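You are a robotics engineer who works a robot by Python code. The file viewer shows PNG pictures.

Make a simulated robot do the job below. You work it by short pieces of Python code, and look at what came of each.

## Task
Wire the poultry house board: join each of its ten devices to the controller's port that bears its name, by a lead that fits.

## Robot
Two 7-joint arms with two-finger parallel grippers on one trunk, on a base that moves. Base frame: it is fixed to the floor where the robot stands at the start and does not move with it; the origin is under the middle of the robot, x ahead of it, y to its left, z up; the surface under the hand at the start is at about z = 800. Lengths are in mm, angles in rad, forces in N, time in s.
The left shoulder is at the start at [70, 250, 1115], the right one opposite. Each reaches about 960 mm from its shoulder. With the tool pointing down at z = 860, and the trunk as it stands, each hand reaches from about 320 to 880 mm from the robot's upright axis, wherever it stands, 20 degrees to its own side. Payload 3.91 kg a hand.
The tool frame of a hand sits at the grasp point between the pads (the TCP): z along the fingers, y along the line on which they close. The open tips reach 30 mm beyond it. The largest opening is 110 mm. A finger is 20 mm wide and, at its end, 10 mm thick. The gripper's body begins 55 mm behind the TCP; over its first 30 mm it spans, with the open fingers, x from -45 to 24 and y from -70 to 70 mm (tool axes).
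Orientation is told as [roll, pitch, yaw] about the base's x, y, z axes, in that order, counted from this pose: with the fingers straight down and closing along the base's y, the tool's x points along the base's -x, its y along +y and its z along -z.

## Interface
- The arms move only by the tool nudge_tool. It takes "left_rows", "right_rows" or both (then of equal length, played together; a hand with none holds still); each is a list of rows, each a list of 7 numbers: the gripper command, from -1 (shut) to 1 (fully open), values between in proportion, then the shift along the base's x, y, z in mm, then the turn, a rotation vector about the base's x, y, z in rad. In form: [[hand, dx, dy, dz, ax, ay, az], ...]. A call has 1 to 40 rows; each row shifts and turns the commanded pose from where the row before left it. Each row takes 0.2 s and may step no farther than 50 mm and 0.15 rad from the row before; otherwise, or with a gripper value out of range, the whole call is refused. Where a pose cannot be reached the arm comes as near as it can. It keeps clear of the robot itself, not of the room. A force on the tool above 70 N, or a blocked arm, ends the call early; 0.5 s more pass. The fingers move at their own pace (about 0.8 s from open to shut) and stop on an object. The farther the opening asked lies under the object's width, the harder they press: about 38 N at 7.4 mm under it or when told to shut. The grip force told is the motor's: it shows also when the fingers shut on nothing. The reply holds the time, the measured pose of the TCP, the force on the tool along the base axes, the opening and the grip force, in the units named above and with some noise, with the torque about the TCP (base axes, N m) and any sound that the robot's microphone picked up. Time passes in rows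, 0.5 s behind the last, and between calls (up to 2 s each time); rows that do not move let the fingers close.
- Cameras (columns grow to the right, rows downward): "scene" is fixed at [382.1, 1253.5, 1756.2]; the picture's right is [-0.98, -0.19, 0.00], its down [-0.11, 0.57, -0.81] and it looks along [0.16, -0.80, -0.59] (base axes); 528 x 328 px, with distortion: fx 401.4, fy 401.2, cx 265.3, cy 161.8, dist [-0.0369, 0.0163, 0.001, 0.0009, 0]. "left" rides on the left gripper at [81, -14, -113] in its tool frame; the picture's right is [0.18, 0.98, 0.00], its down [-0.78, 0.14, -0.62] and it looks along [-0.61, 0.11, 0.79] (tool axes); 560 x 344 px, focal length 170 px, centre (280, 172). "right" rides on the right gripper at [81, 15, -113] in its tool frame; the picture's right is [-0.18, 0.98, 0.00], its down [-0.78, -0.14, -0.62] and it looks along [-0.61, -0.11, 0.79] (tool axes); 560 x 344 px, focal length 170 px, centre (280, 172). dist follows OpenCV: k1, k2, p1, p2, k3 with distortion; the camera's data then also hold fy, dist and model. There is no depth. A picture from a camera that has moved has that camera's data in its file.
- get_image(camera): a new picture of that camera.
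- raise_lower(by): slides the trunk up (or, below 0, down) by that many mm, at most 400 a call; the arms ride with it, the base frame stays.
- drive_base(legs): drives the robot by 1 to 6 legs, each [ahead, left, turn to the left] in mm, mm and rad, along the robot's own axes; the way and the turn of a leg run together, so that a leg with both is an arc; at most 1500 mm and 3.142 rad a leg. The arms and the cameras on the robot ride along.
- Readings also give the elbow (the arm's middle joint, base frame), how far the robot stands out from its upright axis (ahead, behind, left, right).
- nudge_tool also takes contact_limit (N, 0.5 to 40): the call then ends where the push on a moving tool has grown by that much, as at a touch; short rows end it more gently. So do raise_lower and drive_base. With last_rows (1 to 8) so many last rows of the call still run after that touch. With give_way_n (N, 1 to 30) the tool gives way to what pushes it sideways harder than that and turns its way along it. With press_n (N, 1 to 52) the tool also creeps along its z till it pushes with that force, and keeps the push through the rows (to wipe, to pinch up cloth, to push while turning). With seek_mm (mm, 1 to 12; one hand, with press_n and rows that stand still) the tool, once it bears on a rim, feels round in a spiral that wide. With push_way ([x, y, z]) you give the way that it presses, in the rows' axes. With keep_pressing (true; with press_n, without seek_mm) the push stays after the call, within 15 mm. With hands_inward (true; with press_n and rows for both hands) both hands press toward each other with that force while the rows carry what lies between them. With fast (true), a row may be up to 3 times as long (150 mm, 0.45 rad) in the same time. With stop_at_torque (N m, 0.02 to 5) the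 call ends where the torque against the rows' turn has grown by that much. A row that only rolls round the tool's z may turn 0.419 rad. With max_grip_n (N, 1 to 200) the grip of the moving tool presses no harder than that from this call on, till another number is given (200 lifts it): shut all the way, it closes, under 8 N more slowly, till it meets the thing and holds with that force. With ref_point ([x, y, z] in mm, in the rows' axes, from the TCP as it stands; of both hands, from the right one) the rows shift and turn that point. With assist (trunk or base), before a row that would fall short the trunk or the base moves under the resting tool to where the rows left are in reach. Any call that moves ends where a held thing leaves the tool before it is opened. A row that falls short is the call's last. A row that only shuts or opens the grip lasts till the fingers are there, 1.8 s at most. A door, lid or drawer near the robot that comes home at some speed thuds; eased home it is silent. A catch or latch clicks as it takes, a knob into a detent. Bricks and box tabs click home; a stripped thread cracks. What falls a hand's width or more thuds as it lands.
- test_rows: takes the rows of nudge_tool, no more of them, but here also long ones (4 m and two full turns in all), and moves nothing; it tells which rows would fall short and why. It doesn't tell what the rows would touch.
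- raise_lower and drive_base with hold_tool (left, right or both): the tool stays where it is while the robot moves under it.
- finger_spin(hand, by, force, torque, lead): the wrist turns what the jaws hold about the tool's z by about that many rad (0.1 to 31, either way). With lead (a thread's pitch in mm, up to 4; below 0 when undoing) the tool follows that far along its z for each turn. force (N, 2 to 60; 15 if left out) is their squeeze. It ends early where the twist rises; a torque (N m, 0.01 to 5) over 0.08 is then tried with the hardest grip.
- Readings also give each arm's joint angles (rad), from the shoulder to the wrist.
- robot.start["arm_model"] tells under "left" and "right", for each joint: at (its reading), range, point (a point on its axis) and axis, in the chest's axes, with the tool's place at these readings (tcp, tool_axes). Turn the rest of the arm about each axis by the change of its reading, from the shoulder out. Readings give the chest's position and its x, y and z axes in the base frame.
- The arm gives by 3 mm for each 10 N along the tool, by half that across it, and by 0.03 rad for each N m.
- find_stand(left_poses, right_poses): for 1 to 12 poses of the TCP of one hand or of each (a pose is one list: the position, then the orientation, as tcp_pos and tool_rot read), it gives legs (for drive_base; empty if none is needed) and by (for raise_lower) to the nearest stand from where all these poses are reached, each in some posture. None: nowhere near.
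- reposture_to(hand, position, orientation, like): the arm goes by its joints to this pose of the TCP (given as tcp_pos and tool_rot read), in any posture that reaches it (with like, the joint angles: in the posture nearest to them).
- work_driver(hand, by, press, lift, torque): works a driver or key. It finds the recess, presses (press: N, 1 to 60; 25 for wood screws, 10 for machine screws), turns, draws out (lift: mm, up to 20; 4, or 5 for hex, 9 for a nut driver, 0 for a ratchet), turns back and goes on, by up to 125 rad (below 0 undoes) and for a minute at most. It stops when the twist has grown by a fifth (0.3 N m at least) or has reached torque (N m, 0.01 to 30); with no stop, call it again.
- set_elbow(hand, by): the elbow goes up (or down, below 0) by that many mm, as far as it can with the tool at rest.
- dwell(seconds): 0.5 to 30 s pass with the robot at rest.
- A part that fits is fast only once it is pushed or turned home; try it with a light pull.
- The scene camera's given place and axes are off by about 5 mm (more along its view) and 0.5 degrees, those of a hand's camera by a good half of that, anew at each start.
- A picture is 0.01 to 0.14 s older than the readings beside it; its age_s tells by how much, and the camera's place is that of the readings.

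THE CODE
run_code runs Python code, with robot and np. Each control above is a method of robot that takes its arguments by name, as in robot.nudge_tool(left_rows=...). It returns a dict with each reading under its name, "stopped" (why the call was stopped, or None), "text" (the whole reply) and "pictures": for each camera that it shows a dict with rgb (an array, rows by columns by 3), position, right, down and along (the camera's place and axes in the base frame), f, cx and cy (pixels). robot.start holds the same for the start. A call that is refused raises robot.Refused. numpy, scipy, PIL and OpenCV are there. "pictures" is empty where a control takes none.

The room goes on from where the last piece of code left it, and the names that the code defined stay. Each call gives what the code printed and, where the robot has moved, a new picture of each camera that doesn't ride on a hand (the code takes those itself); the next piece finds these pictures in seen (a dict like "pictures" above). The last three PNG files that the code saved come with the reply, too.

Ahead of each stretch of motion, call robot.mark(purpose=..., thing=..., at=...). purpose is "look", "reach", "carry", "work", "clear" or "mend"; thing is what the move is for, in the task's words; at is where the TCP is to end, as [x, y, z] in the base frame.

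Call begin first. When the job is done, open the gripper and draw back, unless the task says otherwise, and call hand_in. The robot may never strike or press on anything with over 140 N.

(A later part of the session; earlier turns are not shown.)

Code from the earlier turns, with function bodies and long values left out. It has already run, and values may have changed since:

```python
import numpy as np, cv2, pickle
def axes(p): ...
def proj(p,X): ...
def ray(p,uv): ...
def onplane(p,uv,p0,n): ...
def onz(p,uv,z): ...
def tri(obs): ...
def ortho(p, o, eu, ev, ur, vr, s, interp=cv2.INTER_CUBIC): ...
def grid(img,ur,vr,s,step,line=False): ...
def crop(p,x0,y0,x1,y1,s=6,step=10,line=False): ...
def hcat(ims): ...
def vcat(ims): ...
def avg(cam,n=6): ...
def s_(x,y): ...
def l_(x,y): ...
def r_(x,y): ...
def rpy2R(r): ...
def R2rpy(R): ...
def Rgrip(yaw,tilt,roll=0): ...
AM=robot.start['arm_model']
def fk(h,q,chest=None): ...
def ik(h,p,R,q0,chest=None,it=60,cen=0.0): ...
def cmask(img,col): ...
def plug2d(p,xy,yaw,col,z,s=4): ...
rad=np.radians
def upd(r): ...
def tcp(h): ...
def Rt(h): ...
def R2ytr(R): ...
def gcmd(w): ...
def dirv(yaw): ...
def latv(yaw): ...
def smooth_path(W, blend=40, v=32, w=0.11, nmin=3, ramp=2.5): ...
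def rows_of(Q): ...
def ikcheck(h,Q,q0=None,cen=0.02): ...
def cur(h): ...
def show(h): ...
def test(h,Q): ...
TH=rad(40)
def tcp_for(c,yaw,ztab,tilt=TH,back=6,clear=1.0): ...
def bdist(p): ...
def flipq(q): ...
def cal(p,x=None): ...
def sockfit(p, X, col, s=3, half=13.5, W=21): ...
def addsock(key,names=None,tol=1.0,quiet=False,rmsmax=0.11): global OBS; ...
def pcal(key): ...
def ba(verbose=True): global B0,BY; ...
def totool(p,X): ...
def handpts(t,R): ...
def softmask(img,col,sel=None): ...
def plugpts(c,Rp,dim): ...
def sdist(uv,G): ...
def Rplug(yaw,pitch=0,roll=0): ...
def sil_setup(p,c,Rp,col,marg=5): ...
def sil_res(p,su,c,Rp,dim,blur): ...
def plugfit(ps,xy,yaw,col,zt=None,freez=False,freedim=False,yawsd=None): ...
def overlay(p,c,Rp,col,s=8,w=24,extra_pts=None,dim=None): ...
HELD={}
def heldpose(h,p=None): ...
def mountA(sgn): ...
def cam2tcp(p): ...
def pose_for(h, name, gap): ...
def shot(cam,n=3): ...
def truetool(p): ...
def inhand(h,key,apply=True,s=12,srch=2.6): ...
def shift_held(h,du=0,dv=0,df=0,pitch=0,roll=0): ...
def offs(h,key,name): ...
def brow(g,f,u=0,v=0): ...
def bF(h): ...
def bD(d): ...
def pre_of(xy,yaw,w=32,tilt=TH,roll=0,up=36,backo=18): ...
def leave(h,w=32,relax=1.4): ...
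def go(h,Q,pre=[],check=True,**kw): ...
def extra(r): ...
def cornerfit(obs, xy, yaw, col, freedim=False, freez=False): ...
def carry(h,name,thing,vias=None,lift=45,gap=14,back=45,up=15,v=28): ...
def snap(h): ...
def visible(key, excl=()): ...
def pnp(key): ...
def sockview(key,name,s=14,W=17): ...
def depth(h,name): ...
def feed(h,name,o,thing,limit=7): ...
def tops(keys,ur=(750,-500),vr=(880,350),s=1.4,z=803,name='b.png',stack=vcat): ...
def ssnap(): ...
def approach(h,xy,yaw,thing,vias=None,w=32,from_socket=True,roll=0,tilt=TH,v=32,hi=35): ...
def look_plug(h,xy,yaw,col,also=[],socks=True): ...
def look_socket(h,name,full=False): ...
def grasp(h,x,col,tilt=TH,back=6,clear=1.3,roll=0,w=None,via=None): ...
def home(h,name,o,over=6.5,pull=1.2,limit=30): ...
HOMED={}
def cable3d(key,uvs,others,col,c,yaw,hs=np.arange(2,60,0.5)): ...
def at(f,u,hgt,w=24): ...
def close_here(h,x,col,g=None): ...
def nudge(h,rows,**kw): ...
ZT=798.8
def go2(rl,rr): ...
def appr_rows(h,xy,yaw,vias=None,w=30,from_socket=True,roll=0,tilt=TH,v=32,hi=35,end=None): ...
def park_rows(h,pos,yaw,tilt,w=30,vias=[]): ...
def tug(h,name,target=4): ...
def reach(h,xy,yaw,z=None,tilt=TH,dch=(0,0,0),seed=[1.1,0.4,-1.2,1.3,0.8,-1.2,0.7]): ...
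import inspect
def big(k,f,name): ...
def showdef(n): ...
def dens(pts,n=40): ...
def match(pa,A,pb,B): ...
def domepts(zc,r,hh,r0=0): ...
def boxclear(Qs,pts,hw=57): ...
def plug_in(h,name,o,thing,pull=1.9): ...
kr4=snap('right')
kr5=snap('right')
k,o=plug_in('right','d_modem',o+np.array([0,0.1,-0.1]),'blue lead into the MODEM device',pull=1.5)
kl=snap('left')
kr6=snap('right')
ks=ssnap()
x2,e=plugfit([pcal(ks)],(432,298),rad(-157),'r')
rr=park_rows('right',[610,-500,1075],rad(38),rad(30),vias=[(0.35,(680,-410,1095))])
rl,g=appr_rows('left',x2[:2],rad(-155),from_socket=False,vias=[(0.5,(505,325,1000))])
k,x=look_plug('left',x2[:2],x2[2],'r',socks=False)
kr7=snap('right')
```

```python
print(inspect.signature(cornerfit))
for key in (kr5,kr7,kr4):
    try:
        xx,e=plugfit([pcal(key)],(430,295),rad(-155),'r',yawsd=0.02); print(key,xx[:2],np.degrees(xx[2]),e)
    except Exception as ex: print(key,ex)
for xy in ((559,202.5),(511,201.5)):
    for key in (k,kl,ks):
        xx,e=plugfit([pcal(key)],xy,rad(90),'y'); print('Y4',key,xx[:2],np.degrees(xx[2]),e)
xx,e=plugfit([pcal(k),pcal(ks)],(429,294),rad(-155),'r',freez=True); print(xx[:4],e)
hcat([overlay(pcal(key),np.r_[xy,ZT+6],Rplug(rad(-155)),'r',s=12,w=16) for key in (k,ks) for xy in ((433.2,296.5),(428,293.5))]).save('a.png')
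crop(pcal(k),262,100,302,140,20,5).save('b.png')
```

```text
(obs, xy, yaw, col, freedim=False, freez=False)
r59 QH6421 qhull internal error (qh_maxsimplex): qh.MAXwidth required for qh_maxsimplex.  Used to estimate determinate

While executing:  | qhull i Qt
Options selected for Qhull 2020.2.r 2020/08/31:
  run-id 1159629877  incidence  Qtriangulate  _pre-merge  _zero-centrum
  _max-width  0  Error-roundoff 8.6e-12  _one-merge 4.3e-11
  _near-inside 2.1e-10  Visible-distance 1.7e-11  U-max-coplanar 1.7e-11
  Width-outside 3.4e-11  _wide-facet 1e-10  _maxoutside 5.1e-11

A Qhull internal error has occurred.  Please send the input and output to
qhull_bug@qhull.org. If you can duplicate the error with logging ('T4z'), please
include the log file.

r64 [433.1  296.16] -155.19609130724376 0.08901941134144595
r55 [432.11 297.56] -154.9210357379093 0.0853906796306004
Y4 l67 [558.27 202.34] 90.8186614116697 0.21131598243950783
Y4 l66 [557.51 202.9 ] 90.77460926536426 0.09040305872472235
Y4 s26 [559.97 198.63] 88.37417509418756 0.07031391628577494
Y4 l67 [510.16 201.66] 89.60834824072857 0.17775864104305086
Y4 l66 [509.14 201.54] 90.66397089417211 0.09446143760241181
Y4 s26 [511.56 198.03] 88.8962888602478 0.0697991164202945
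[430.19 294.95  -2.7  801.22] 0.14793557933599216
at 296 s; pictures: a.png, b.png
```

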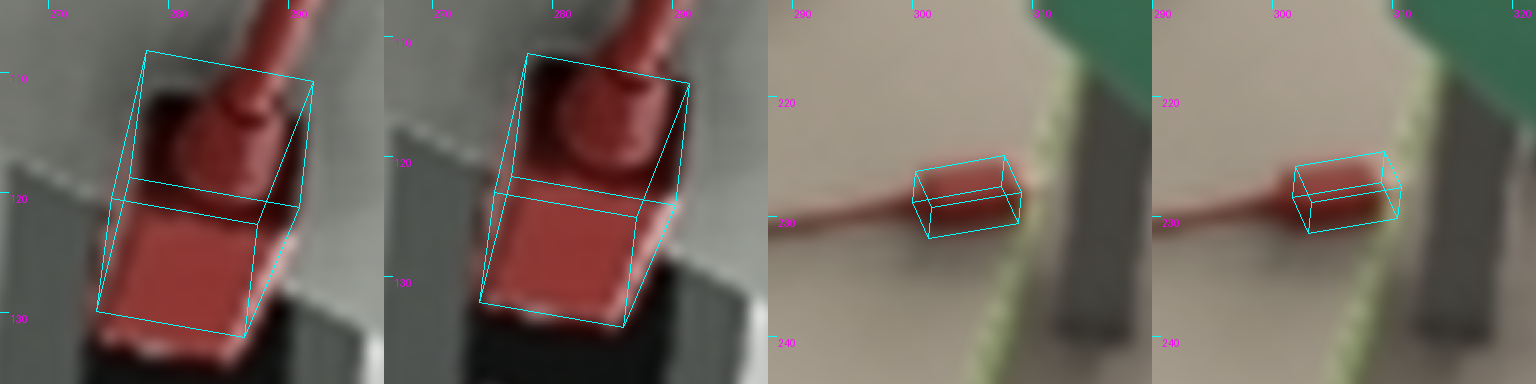

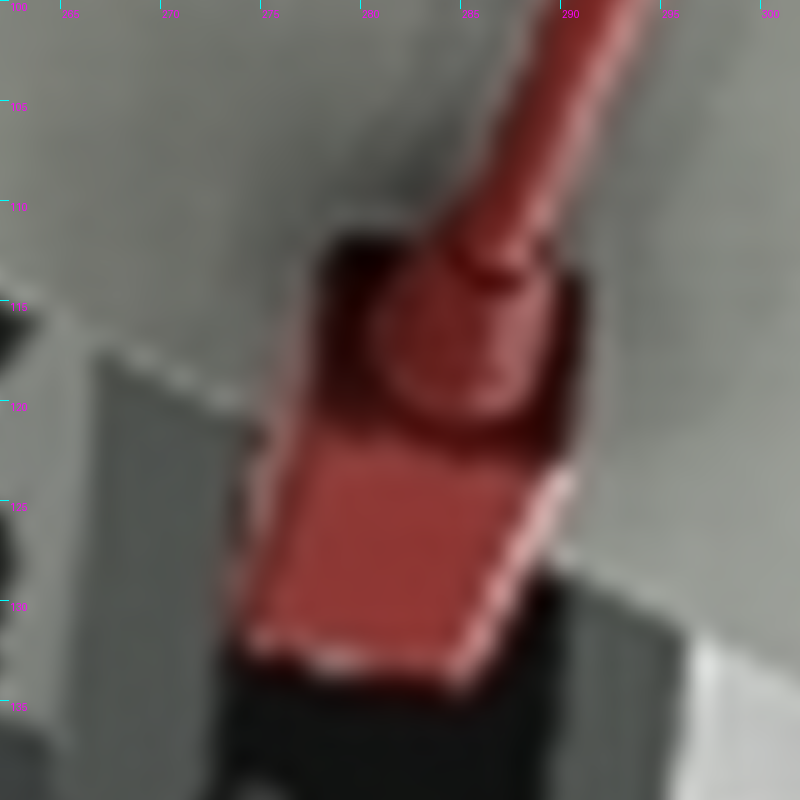

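```python
xg=x.copy(); xg[:2]=[429.8,294.6]; xg[2]=rad(-155)
k,d=grasp('left',xg,'r',back=6.5,clear=1.8); print(d)
```

```text
left t=299.0 tcp [448.  301.5 829.1] ytr [-154.99   40.05    0.  ] F [0.7, -1.4, 2.8] T [-0.03, -0.03, 0.01] w 13.9 gf 37.7 stop None
   q [1.044, 1.028, -1.255, 1.78, 1.927, -1.763, -1.95] elbow [266.5, 583.7, 1012.9] chest [3.4, -1.0, 1119.5]
  aimed [446.23 302.26 830.01]
   l68 plug in tool [ 1.88  0.   30.57] lat -0.5
  in hand: front-top 1.78 rear-top 1.19 rear-bottom 1.45
[np.float64(1.7785883330296905), np.float64(1.19348773773779), np.float64(1.4459046079329472)]
at 299 s; pictures: scene, a.png
```

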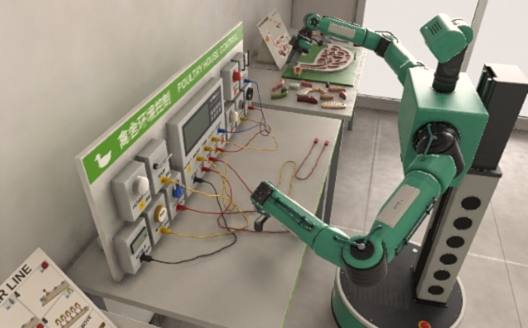

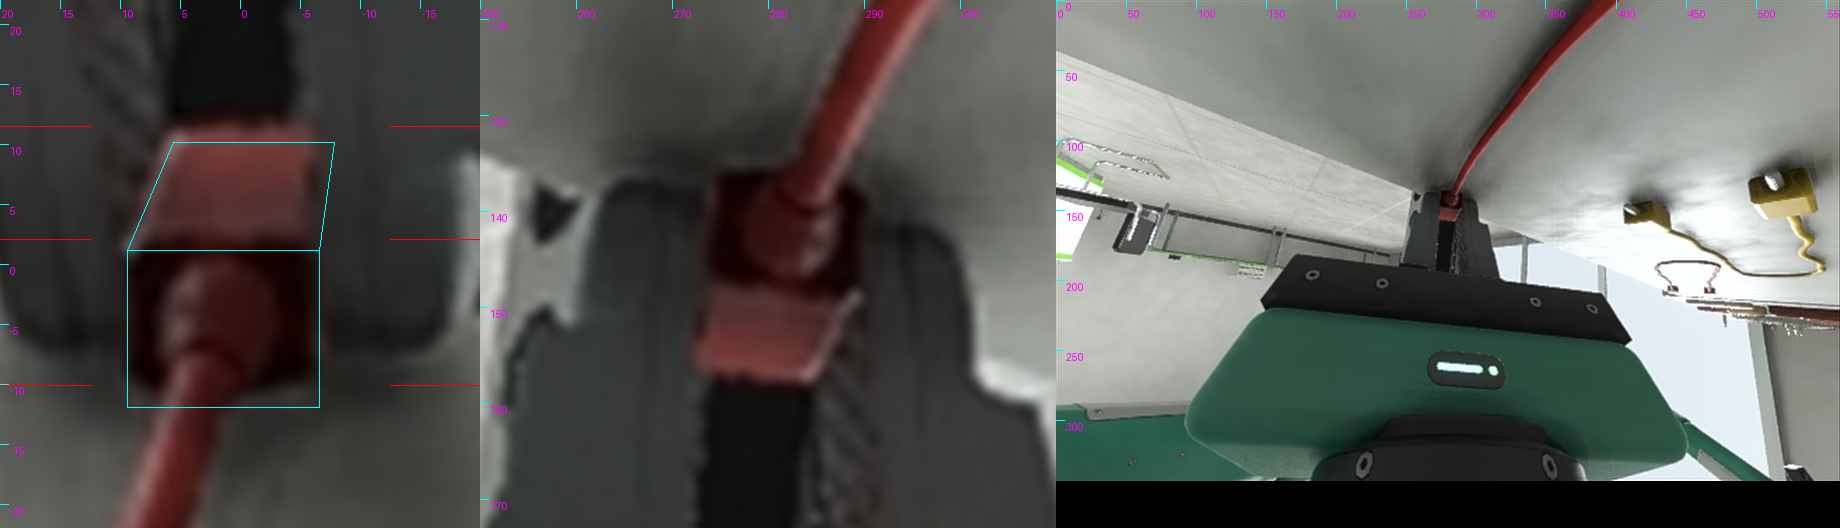

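```python
h='left'; name='d_lamp'
shift_held(h,dv=1.0,df=0.9)
c=cur(h); c[6]=-1
l=c.copy(); l[:3]+=[0,-3,110]; l[3]+=rad(6)
m1=l.copy(); m1[:3]=[440,240,1080]; m1[3]=rad(-122)
m2=l.copy(); m2[:3]=[470,20,1100]; m2[3]=rad(-72)
Q=smooth_path([c,l,m1,m2],v=28,blend=60)
robot.mark(purpose='carry',thing='red lead to the LAMP device',at=pose_for(h,name,-12)[:3].tolist())
go(h,Q)
kr8=snap('right'); kl=snap('left'); ks=ssnap()
crop(pcal(kr8),300,40,560,220,6,20).save('a.png'); big(ks,3,'b.png'); big(kl,2,'c.png')
```

```text
ik left worst 0.0 q [ 1.69  0.71 -1.32  2.16  1.67 -1.11  0.26] elbow [ 382.  494. 1165.] wrist [ 428.  136. 1249.]
 left t=303.5 tcp [ 471.2   22.  1098.3] ytr [-72.23  40.05   0.09] F [-0.2, 0.6, 0.4] T [0.01, 0.0, 0.02] w 13.9 gf 37.7 stop None
   q [1.642, 0.705, -1.274, 2.171, 1.641, -1.141, 0.258] elbow [387.5, 494.1, 1148.7] chest [3.6, -1.2, 1119.8]
at 304 s; pictures: scene, a.png, b.png, c.png
```

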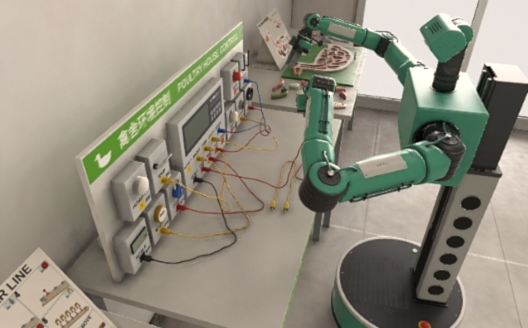

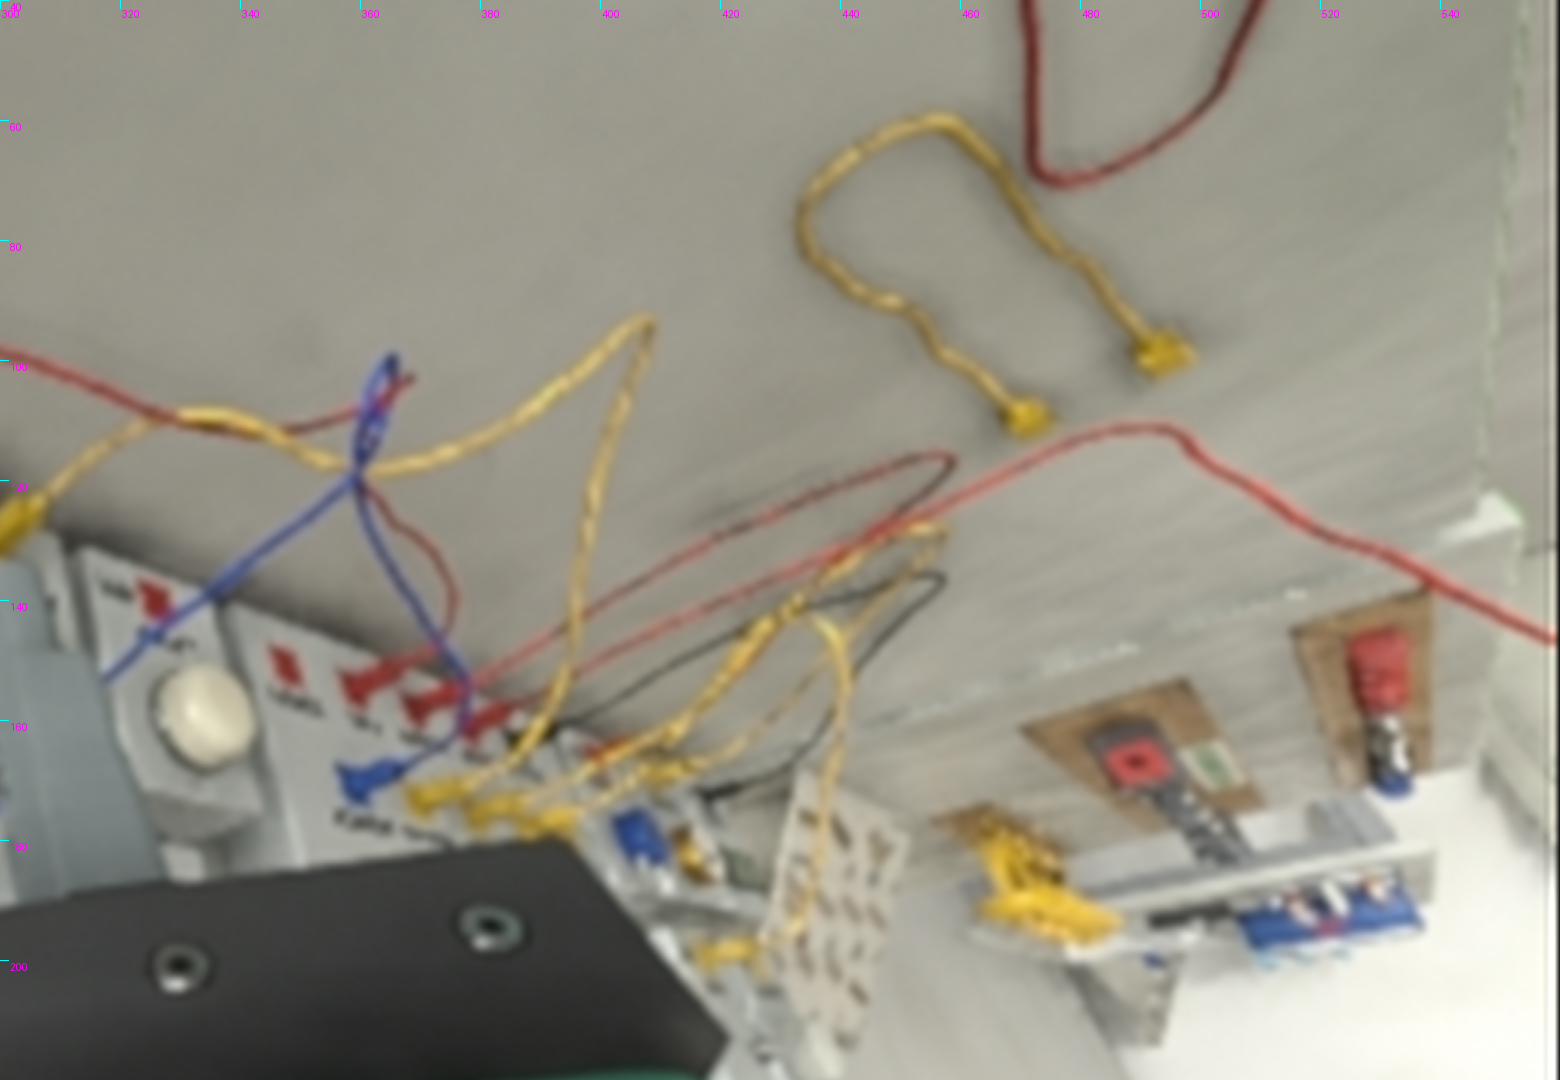

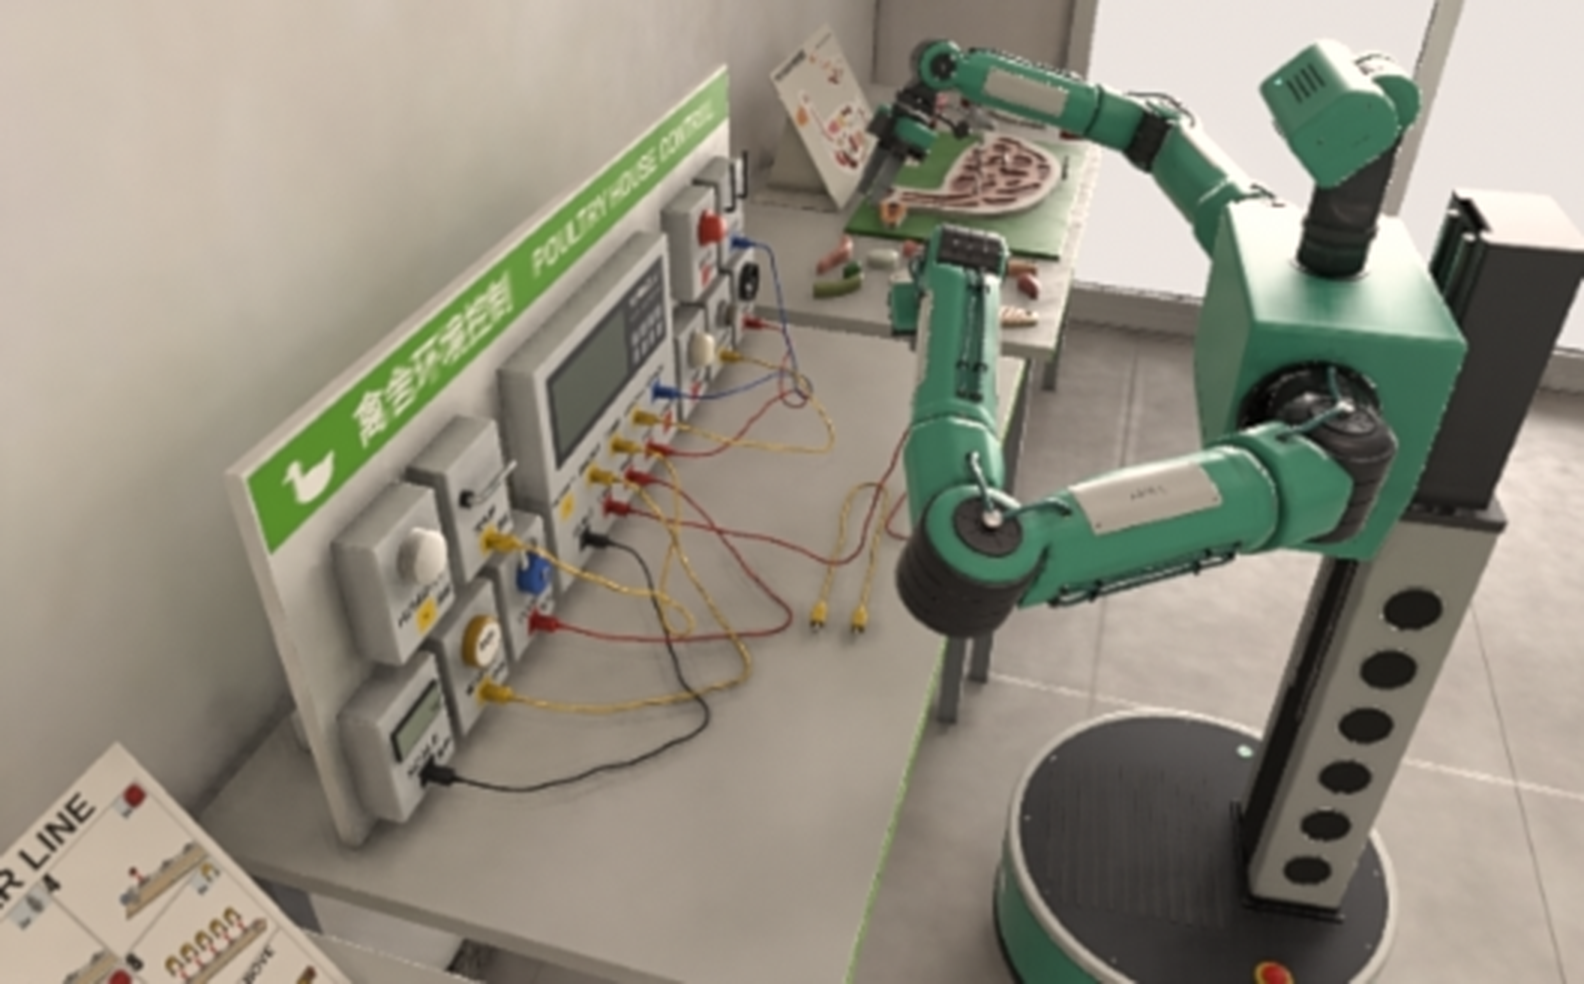

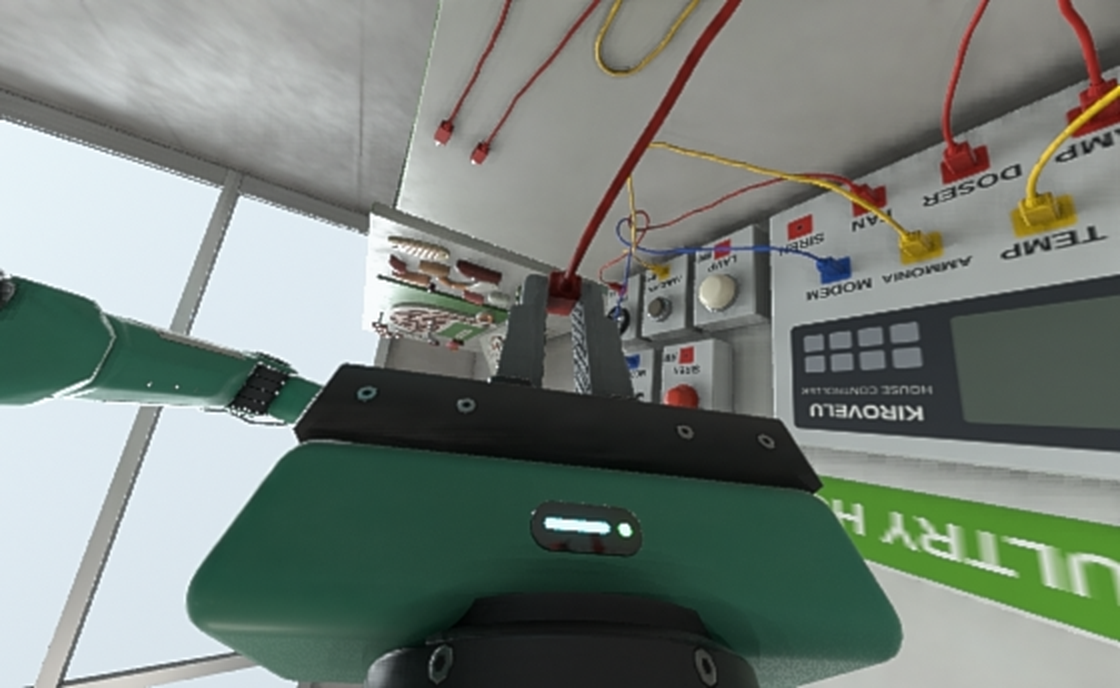

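```python
pl=pcal(kl); pr=pcal(kr8); ps=pcal(ks)
print(tri([(pr,(359.5,120.5)),(pl,(314.5,126)),(ps,(262.3,124))]))
print('a-leg'); match(pr,[(363,130),(370,141),(377,153),(377,161),(368,167)],pl,[(314.5,126),(330,125),(350,124.5),(370,124.5),(390,124.5),(402,127),(412,132)])
print('b-leg'); match(pr,[(352,126),(340,135),(328,144),(318,153)],ps,[(262.3,124),(261.5,112),(260,100),(258,88),(256,82),(250,81)])
print('Y3'); match(pr,[(407,93),(395,104),(380,114),(365,118),(350,115),(335,109)],ps,[(250,147),(270,151),(276,149),(277,143),(272,132),(265,124),(258,120),(246,119)])
print('R3 up'); match(pr,[(363,123),(371,131),(376,140),(372,148)],ps,[(222,150),(232,152),(242,148),(250,141),(258,134),(266,131)])
pi_=pose_for('left','d_lamp',14); print(pi_); ikcheck('left',np.linspace(cur('left'),pi_,10))
crop(pl,290,80,430,180,10,10).save('a.png')
```

```text
(array([ 680.74, -224.83,  885.47]), [[-0.4, -1.0], [2.3, -0.8], [1.0, -1.1]])
a-leg
(363, 130) [[698.0, -190.0, 894.0]]
(370, 141) [[714.0, -145.0, 907.0]]
(377, 153) [[734.0, -91.0, 923.0]]
(377, 161) [[759.0, -57.0, 932.0]]
(368, 167) [[796.0, -49.0, 935.0]]
b-leg
(352, 126) [[691.0, -243.0, 902.0]]
(340, 135) [[703.0, -279.0, 929.0]]
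(328, 144) [[714.0, -311.0, 952.0]]
(318, 153) [[725.0, -335.0, 973.0]]
Y3
(407, 93) [[606.0, -118.0, 828.0], [605.0, -125.0, 833.0]]
(395, 104) [[642.0, -104.0, 826.0], [624.0, -163.0, 865.0]]
(380, 114) [[682.0, -108.0, 828.0], [650.0, -189.0, 882.0]]
(365, 118) [[717.0, -123.0, 820.0], [671.0, -216.0, 886.0]]
(350, 115) [[687.0, -245.0, 874.0]]
(335, 109) [[698.0, -277.0, 857.0]]
R3 up
(363, 123) [[718.0, -140.0, 842.0]]
(371, 131) [[729.0, -90.0, 849.0]]
(376, 140) [[749.0, -38.0, 857.0]]
(372, 148) [[783.0, -12.0, 863.0]]
[ 759.48 -184.9   874.71   -0.09    0.7     0.     -1.  ]
 ik left worst 0.0 q [ 1.41 -0.21 -1.59  0.89  0.8  -1.16  1.19] elbow [ 451.  146. 1058.] wrist [ 634. -174. 1024.]
at 304 s; pictures: a.png
```

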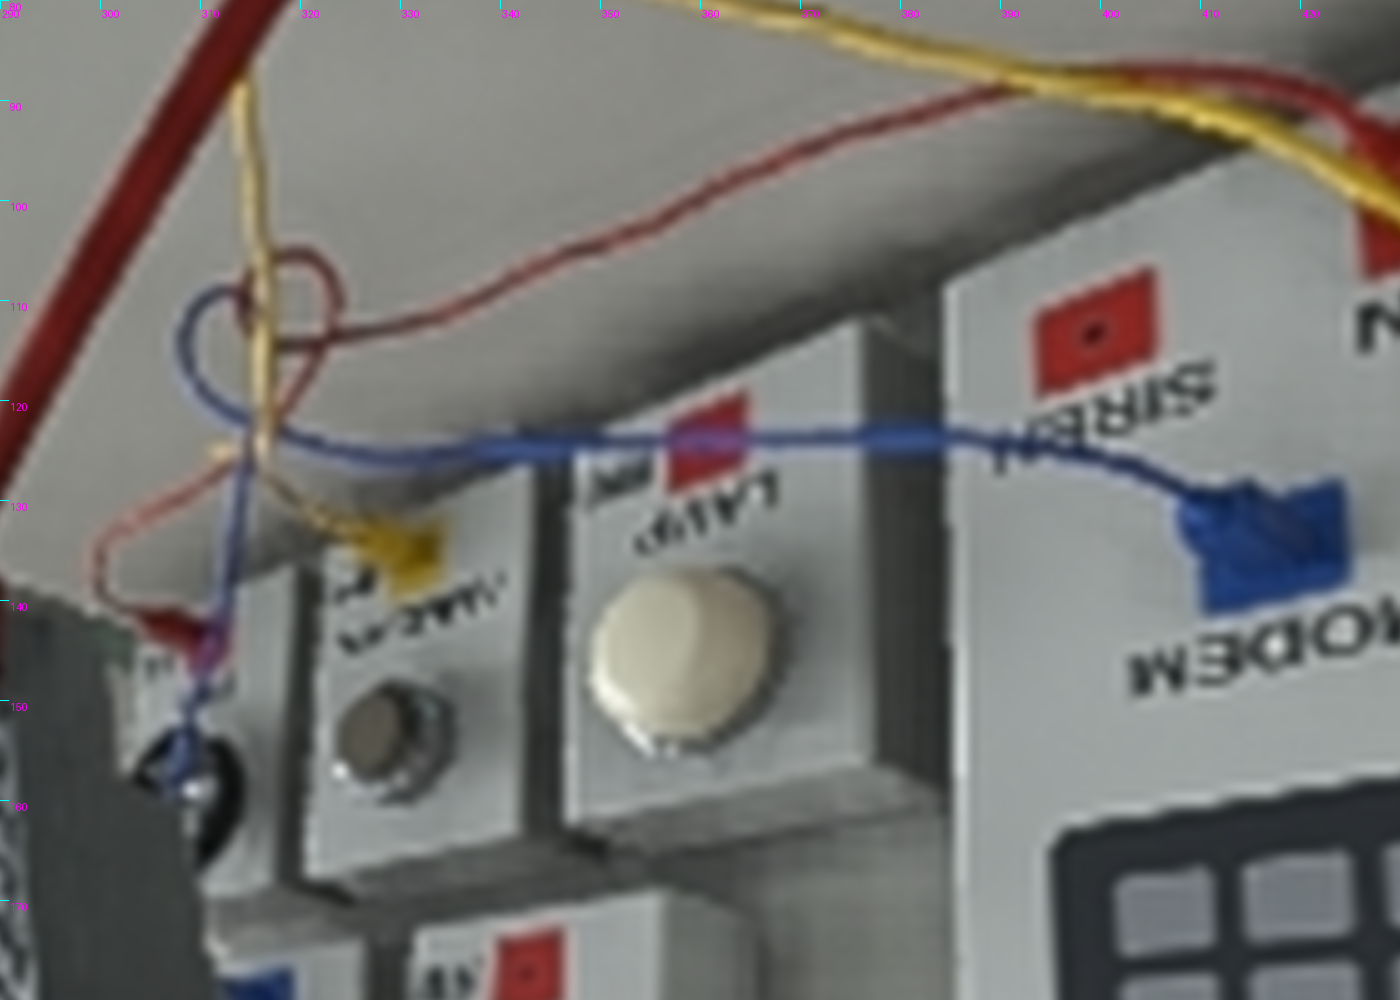

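```python
c=cur(h); c[6]=-1
def wp(p,yaw): return np.r_[p,rad(yaw),TH,0,-1]
Q=smooth_path([c,wp([590,-135,1045],-30),wp([715,-181,970],-8),wp([734,-183,890],-5),pi_],v=24,blend=40)
tips=np.array([q[:3]+Rgrip(*q[3:6])@(HELD[h]['c']+HELD[h]['R']@np.array([26,0,3])) for q in np.concatenate([np.linspace(a,b,5) for a,b in zip(Q[:-1],Q[1:])])])
print('tip-dome',np.linalg.norm(tips[:,None]-domepts(922,28,33,12)[None],axis=2).min(),'body',boxclear(Q,domepts(922,28,33,12)))
go(h,Q)
k,d,o=look_socket(h,name); print(d,o)
ks=ssnap(); kr8=snap('right'); crop(pcal(kr8),250,30,560,220,5,20).save('b.png')
```

```text
tip-dome 17.16501560335238 body 30.639506302202633
 ik left worst 0.0 q [ 1.43 -0.21 -1.64  0.89  0.84 -1.14  1.21] elbow [ 453.  146. 1067.] wrist [ 634. -174. 1024.]
 left t=309.2 tcp [ 758.8 -185.6  874.1] ytr [-5.09 39.76  0.22] F [0.2, -0.4, -0.5] T [-0.01, -0.03, 0.04] w 13.9 gf 37.9 stop None
   q [1.454, -0.211, -1.667, 0.897, 0.869, -1.133, 1.218] elbow [455.8, 143.8, 1070.6] chest [4.4, -3.0, 1119.4]
  no sockets seen
  in hand: front-top -0.10 rear-top -0.75 rear-bottom 0.03
  to go: ahead 15.00 left 2.58 up -0.13 | plug yaw off -0.07 pitch -0.37 roll 0.26
   l70
[np.float64(-0.10095794425555261), np.float64(-0.7509671381974746), np.float64(0.03032921141728848)] [15.    2.58 -0.13]
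at 309 s; pictures: scene, a.png, b.png
```

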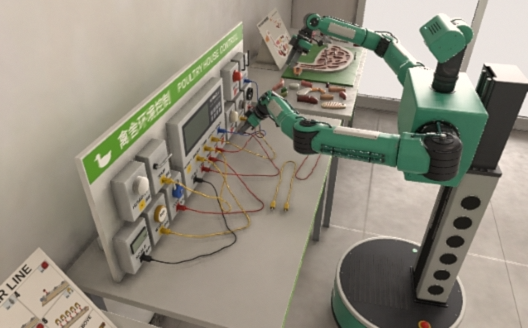

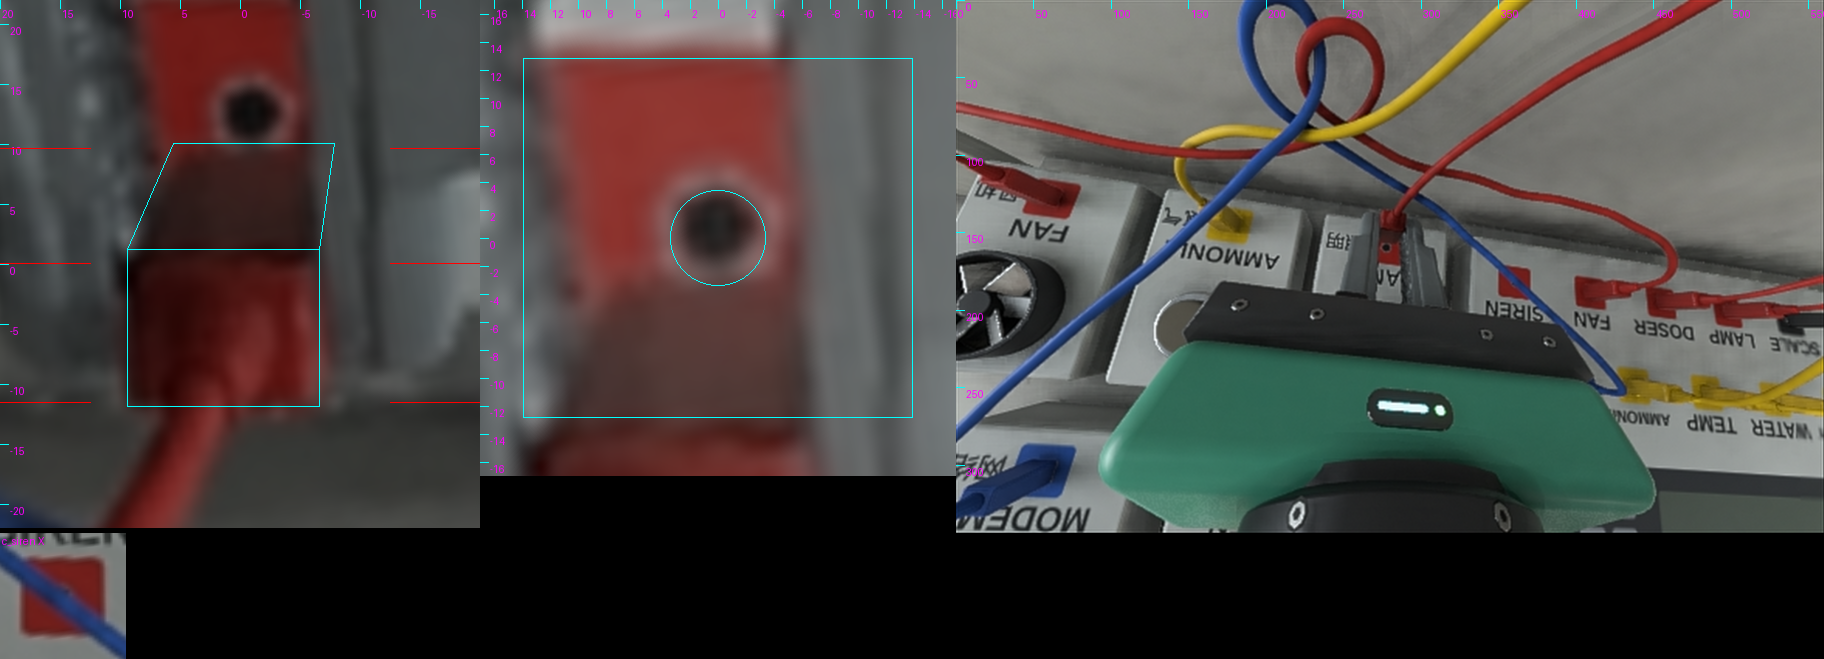

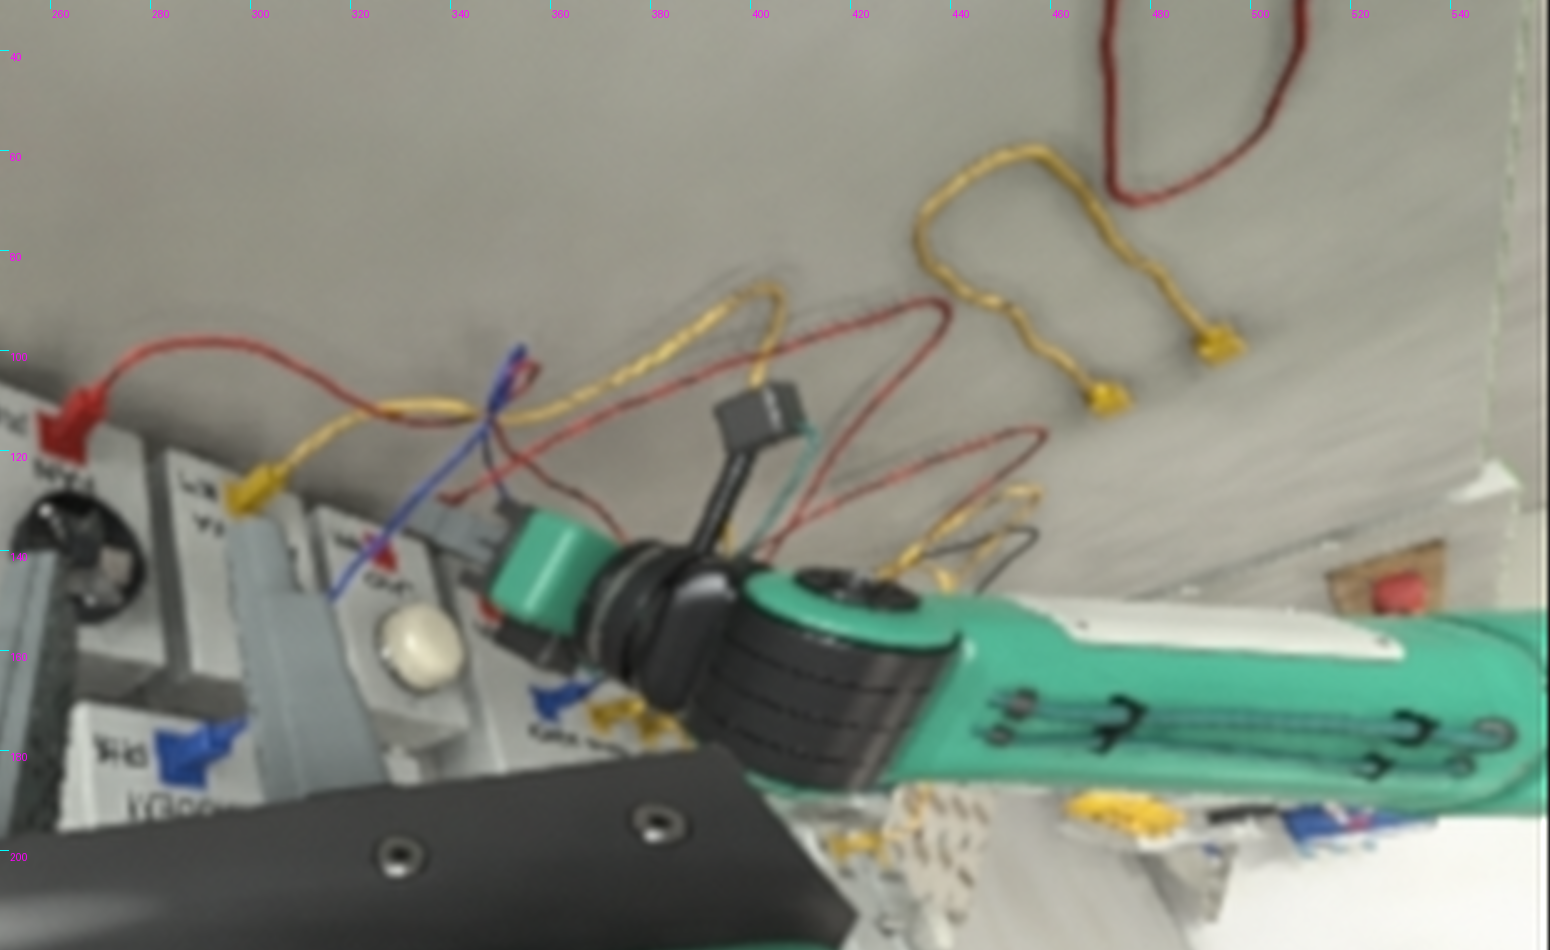

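```python
k,o=plug_in('left','d_lamp',o+np.array([0,0.15,0.9]),'red lead into the LAMP device',pull=1.6); print(HOMED.get('d_lamp'))
if HOMED.get('d_lamp',(0,0))[0] and HOMED['d_lamp'][1]<1.5: tug('left','d_lamp')
kl2=snap('left'); big(kl2,2,'a.png'); ks=ssnap(); kr9=snap('right'); big(ks,3,'b.png')
for xy in ((451,-258),(403,-248)):
    for key in (kl,ks,kr4):
        try: xx,e=plugfit([pcal(key)],xy,rad(-98),'r'); print('R4',key,xx[:2],np.degrees(xx[2]),e)
        except Exception as ex: print(key,'fail')
tops([kl,ks],ur=(300,-400),vr=(760,340),s=1.8,name='c.png')
```

```text
>> stopped in row 9 (left hand): the force on the tool changed by as much as was asked; the commanded pose now lies on the row's line, as far along as the tool got
  moved [18.6   2.01  1.8 ] F [-0.11 -1.01 -1.6 ] w 13.9
   l71 0 sockets  to go: ahead -4.67 left 0.21 up -0.54 | plug yaw off -0.17 pitch -0.56 roll 0.34
   >> heard: snap
  moved [ 6.45 -1.45 -0.7 ] F [ 7.96 -2.62 -4.  ] w 13.9
   l72 0 sockets  to go: ahead -11.11 left -0.66 up -0.41 | plug yaw off 0.32 pitch 0.13 roll -0.02
(True, np.float64(7.95570950143038))
R4 l69 [ 450.89 -261.41] -100.10983139301459 0.09702971468203073
R4 s29 [ 434.57 -275.16] -118.23392448059269 0.3236276562109813
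r55 fail
R4 l69 [ 403.61 -252.  ] -101.36179381164433 0.09725244692826399
R4 s29 [ 438.26 -268.75] 42.01364120200679 0.28084524524458826
r55 fail
at 315 s; pictures: scene, a.png, b.png, c.png
```

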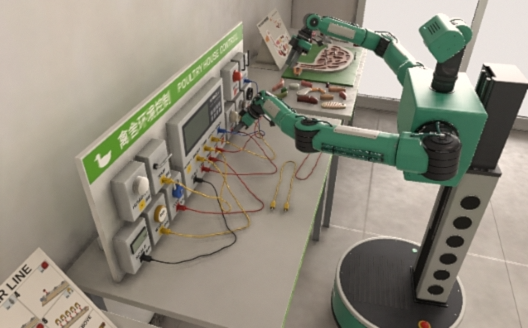

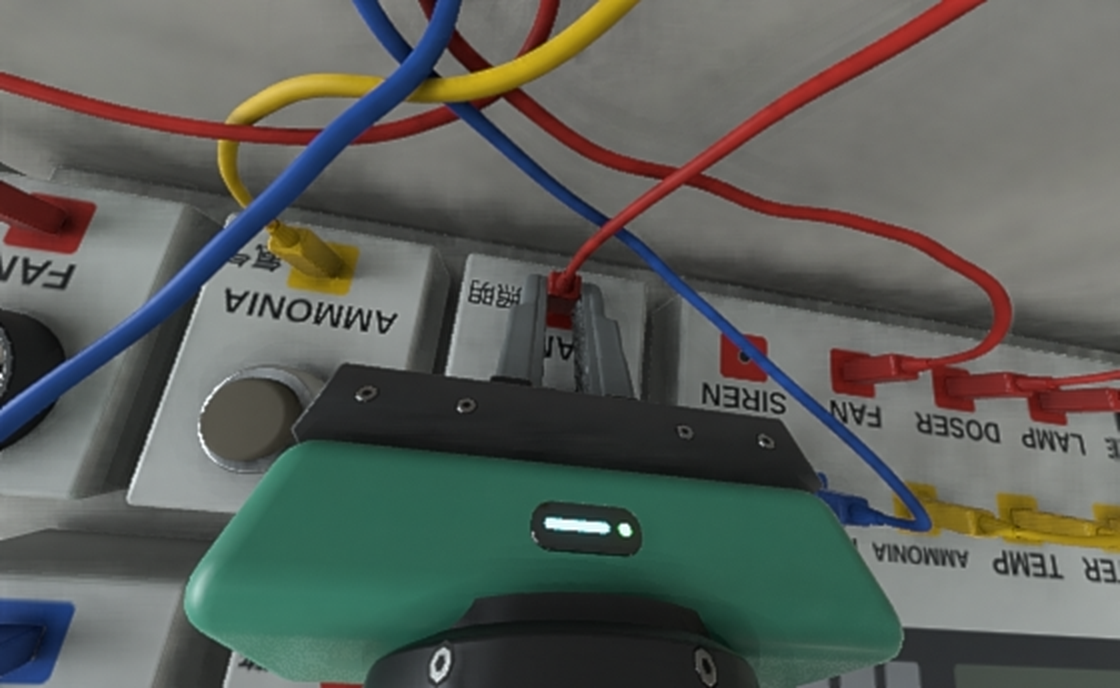

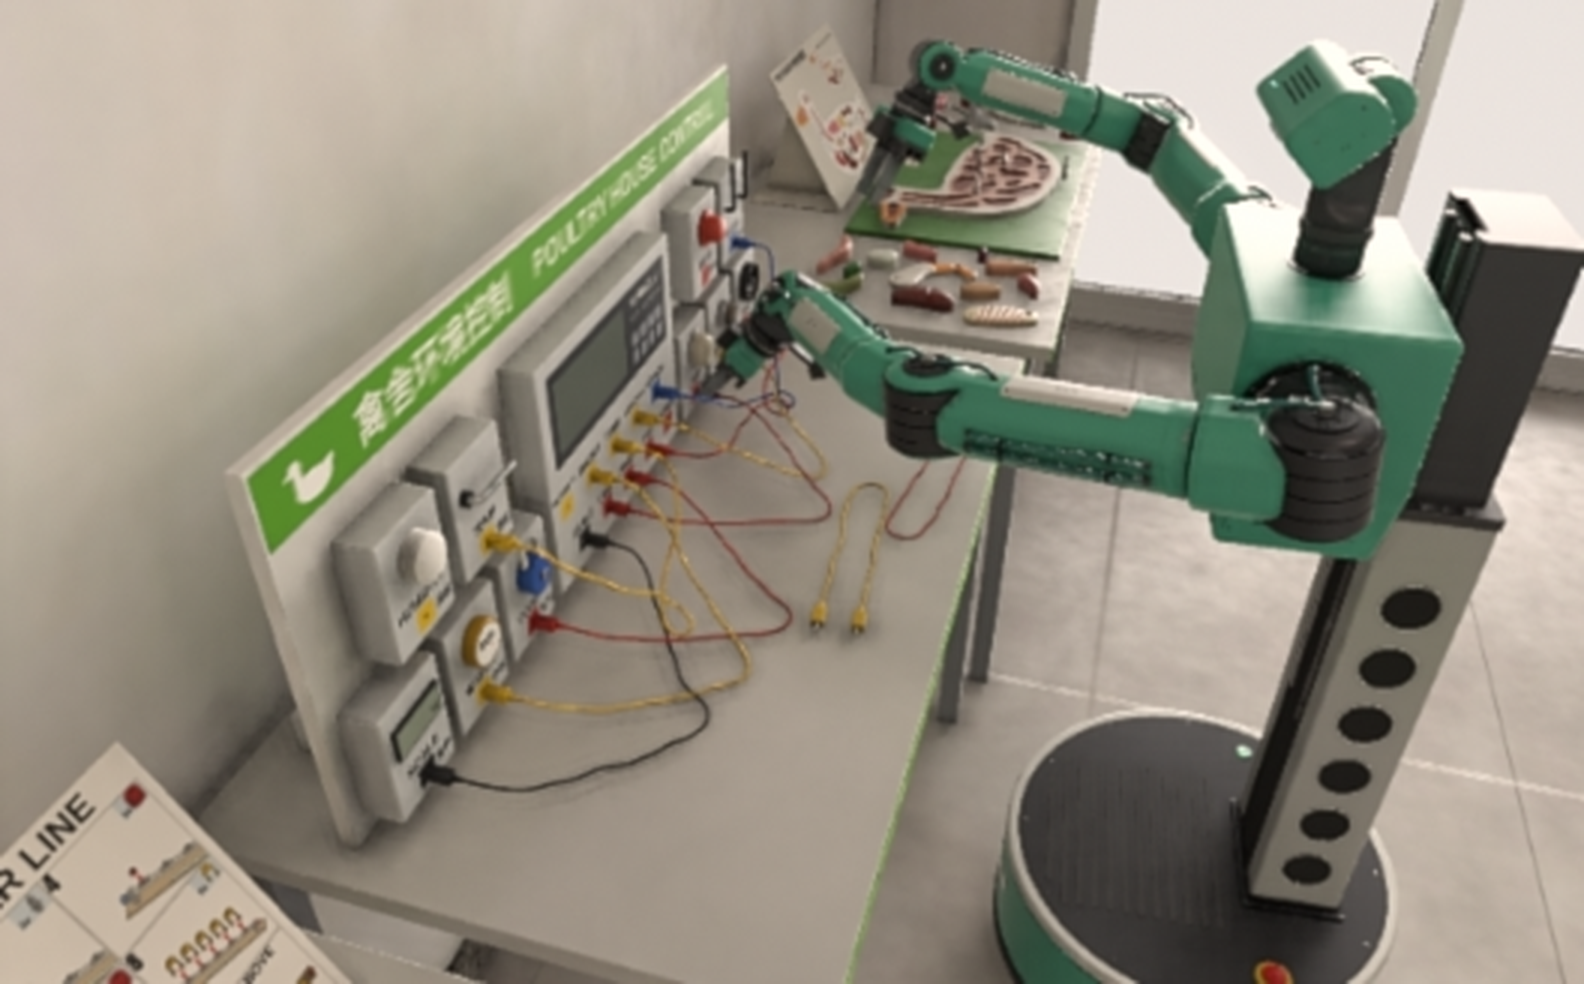

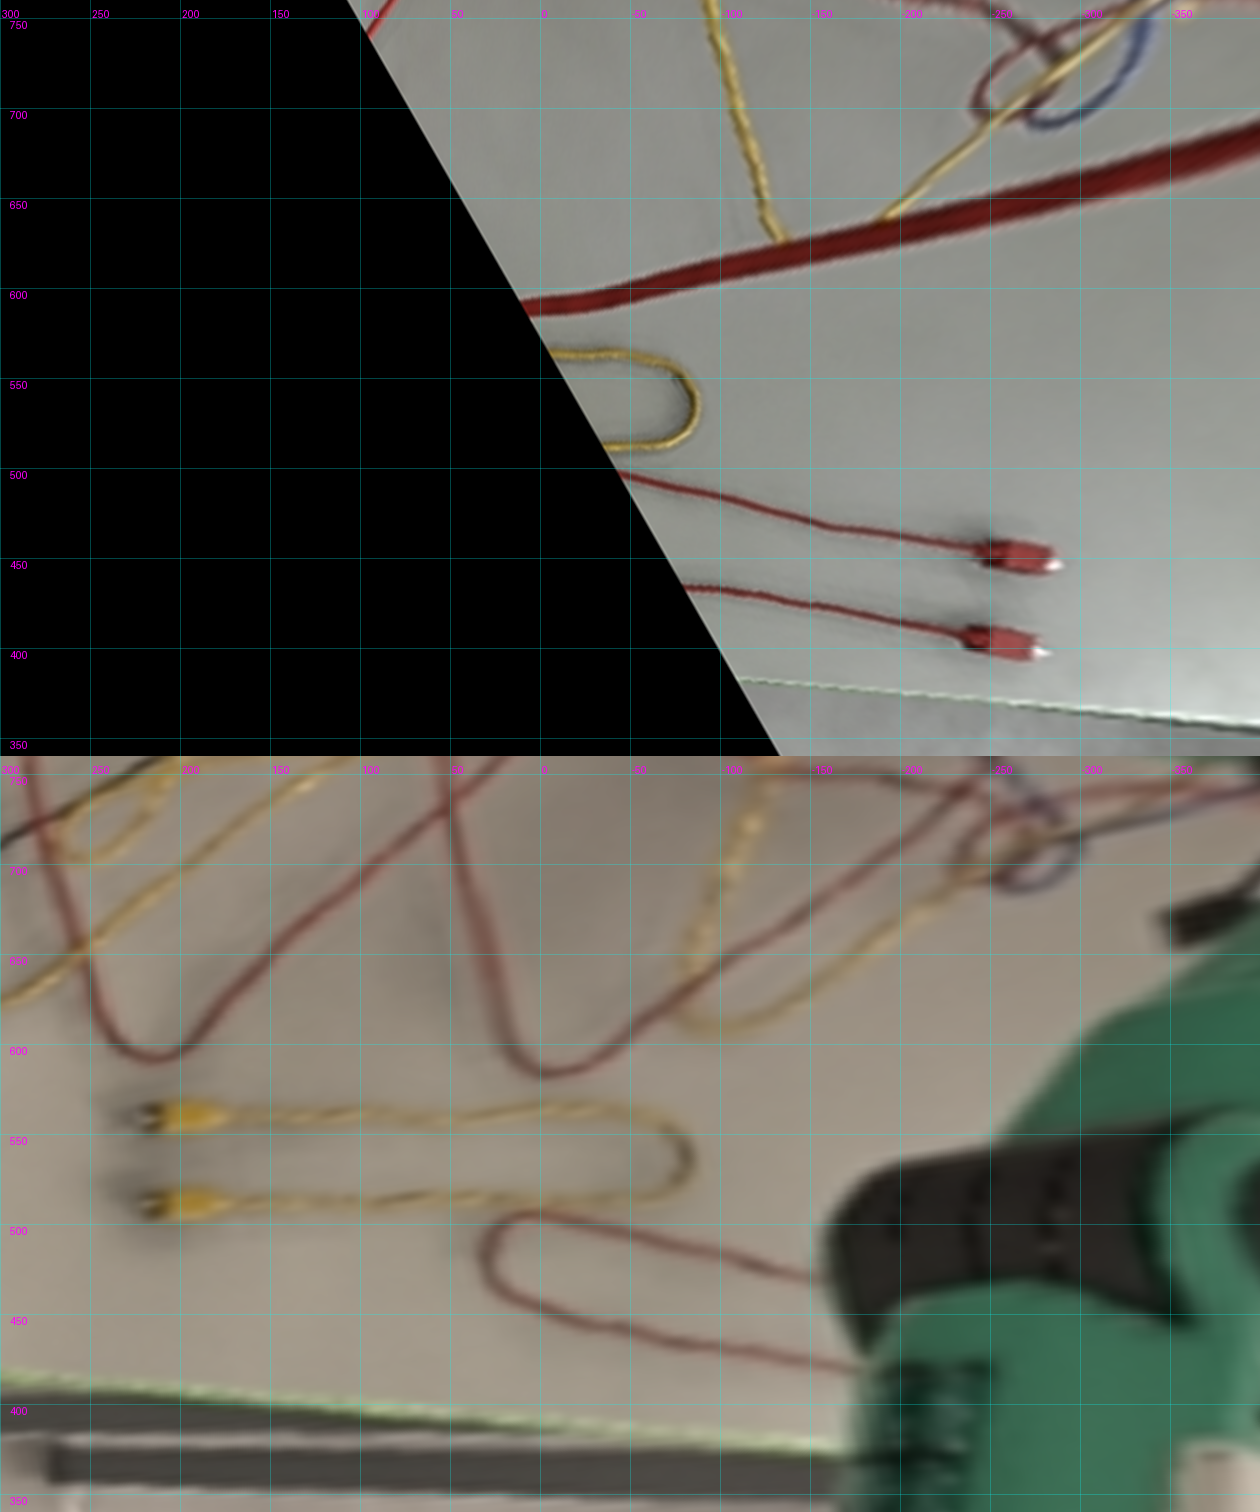

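```python
xy=np.array([558.5,202.0])
for yw in (76,80,85,90):
    pre,g=pre_of(xy,rad(yw),30); r0,c,b=leave('left',30,relax=1.8)
    a=pre+np.r_[0,0,40,0,0,0,0]; m=(a+b)/2; m[:3]=[650,-20,1030]; b2=b.copy(); b2[:3]=[715,-165,990]; b2[3]+=rad(8)
    Q=smooth_path([c,b,b2,m,a,pre,np.r_[g,pre[3:]]],blend=35)
    ikcheck('left',Q); print(yw,len(Q),robot.test_rows(left_rows=rows_of(Q))['text'][:400])
print(np.array(AM['left']['range']).round(2).tolist())
```

```text
ik left worst 0.0 q [ 1.56  0.45 -1.93  1.82  1.19 -1.86  2.73] elbow [ 440.  404. 1109.] wrist [521.  66. 979.]
76 23 every row is in reach
 ik left worst 0.0 q [ 1.57  0.44 -1.95  1.79  1.24 -1.86  2.78] elbow [ 442.  398. 1113.] wrist [530.  64. 979.]
80 23 every row is in reach
 ik left worst 0.0 q [ 1.59  0.42 -1.97  1.75  1.31 -1.85  2.84] elbow [ 445.  391. 1120.] wrist [542.  63. 979.]
85 24 every row is in reach
 ik left worst 0.0 q [ 1.6   0.4  -1.99  1.71  1.37 -1.84  2.89] elbow [ 447.  386. 1124.] wrist [554.  62. 979.]
90 24 every row is in reach
[[-1.15, 2.97], [-0.4, 2.57], [-2.57, 2.57], [0.03, 2.51], [-2.86, 2.86], [-2.01, 2.01], [-3.0, 3.0]]
at 315 s; pictures: scene
```

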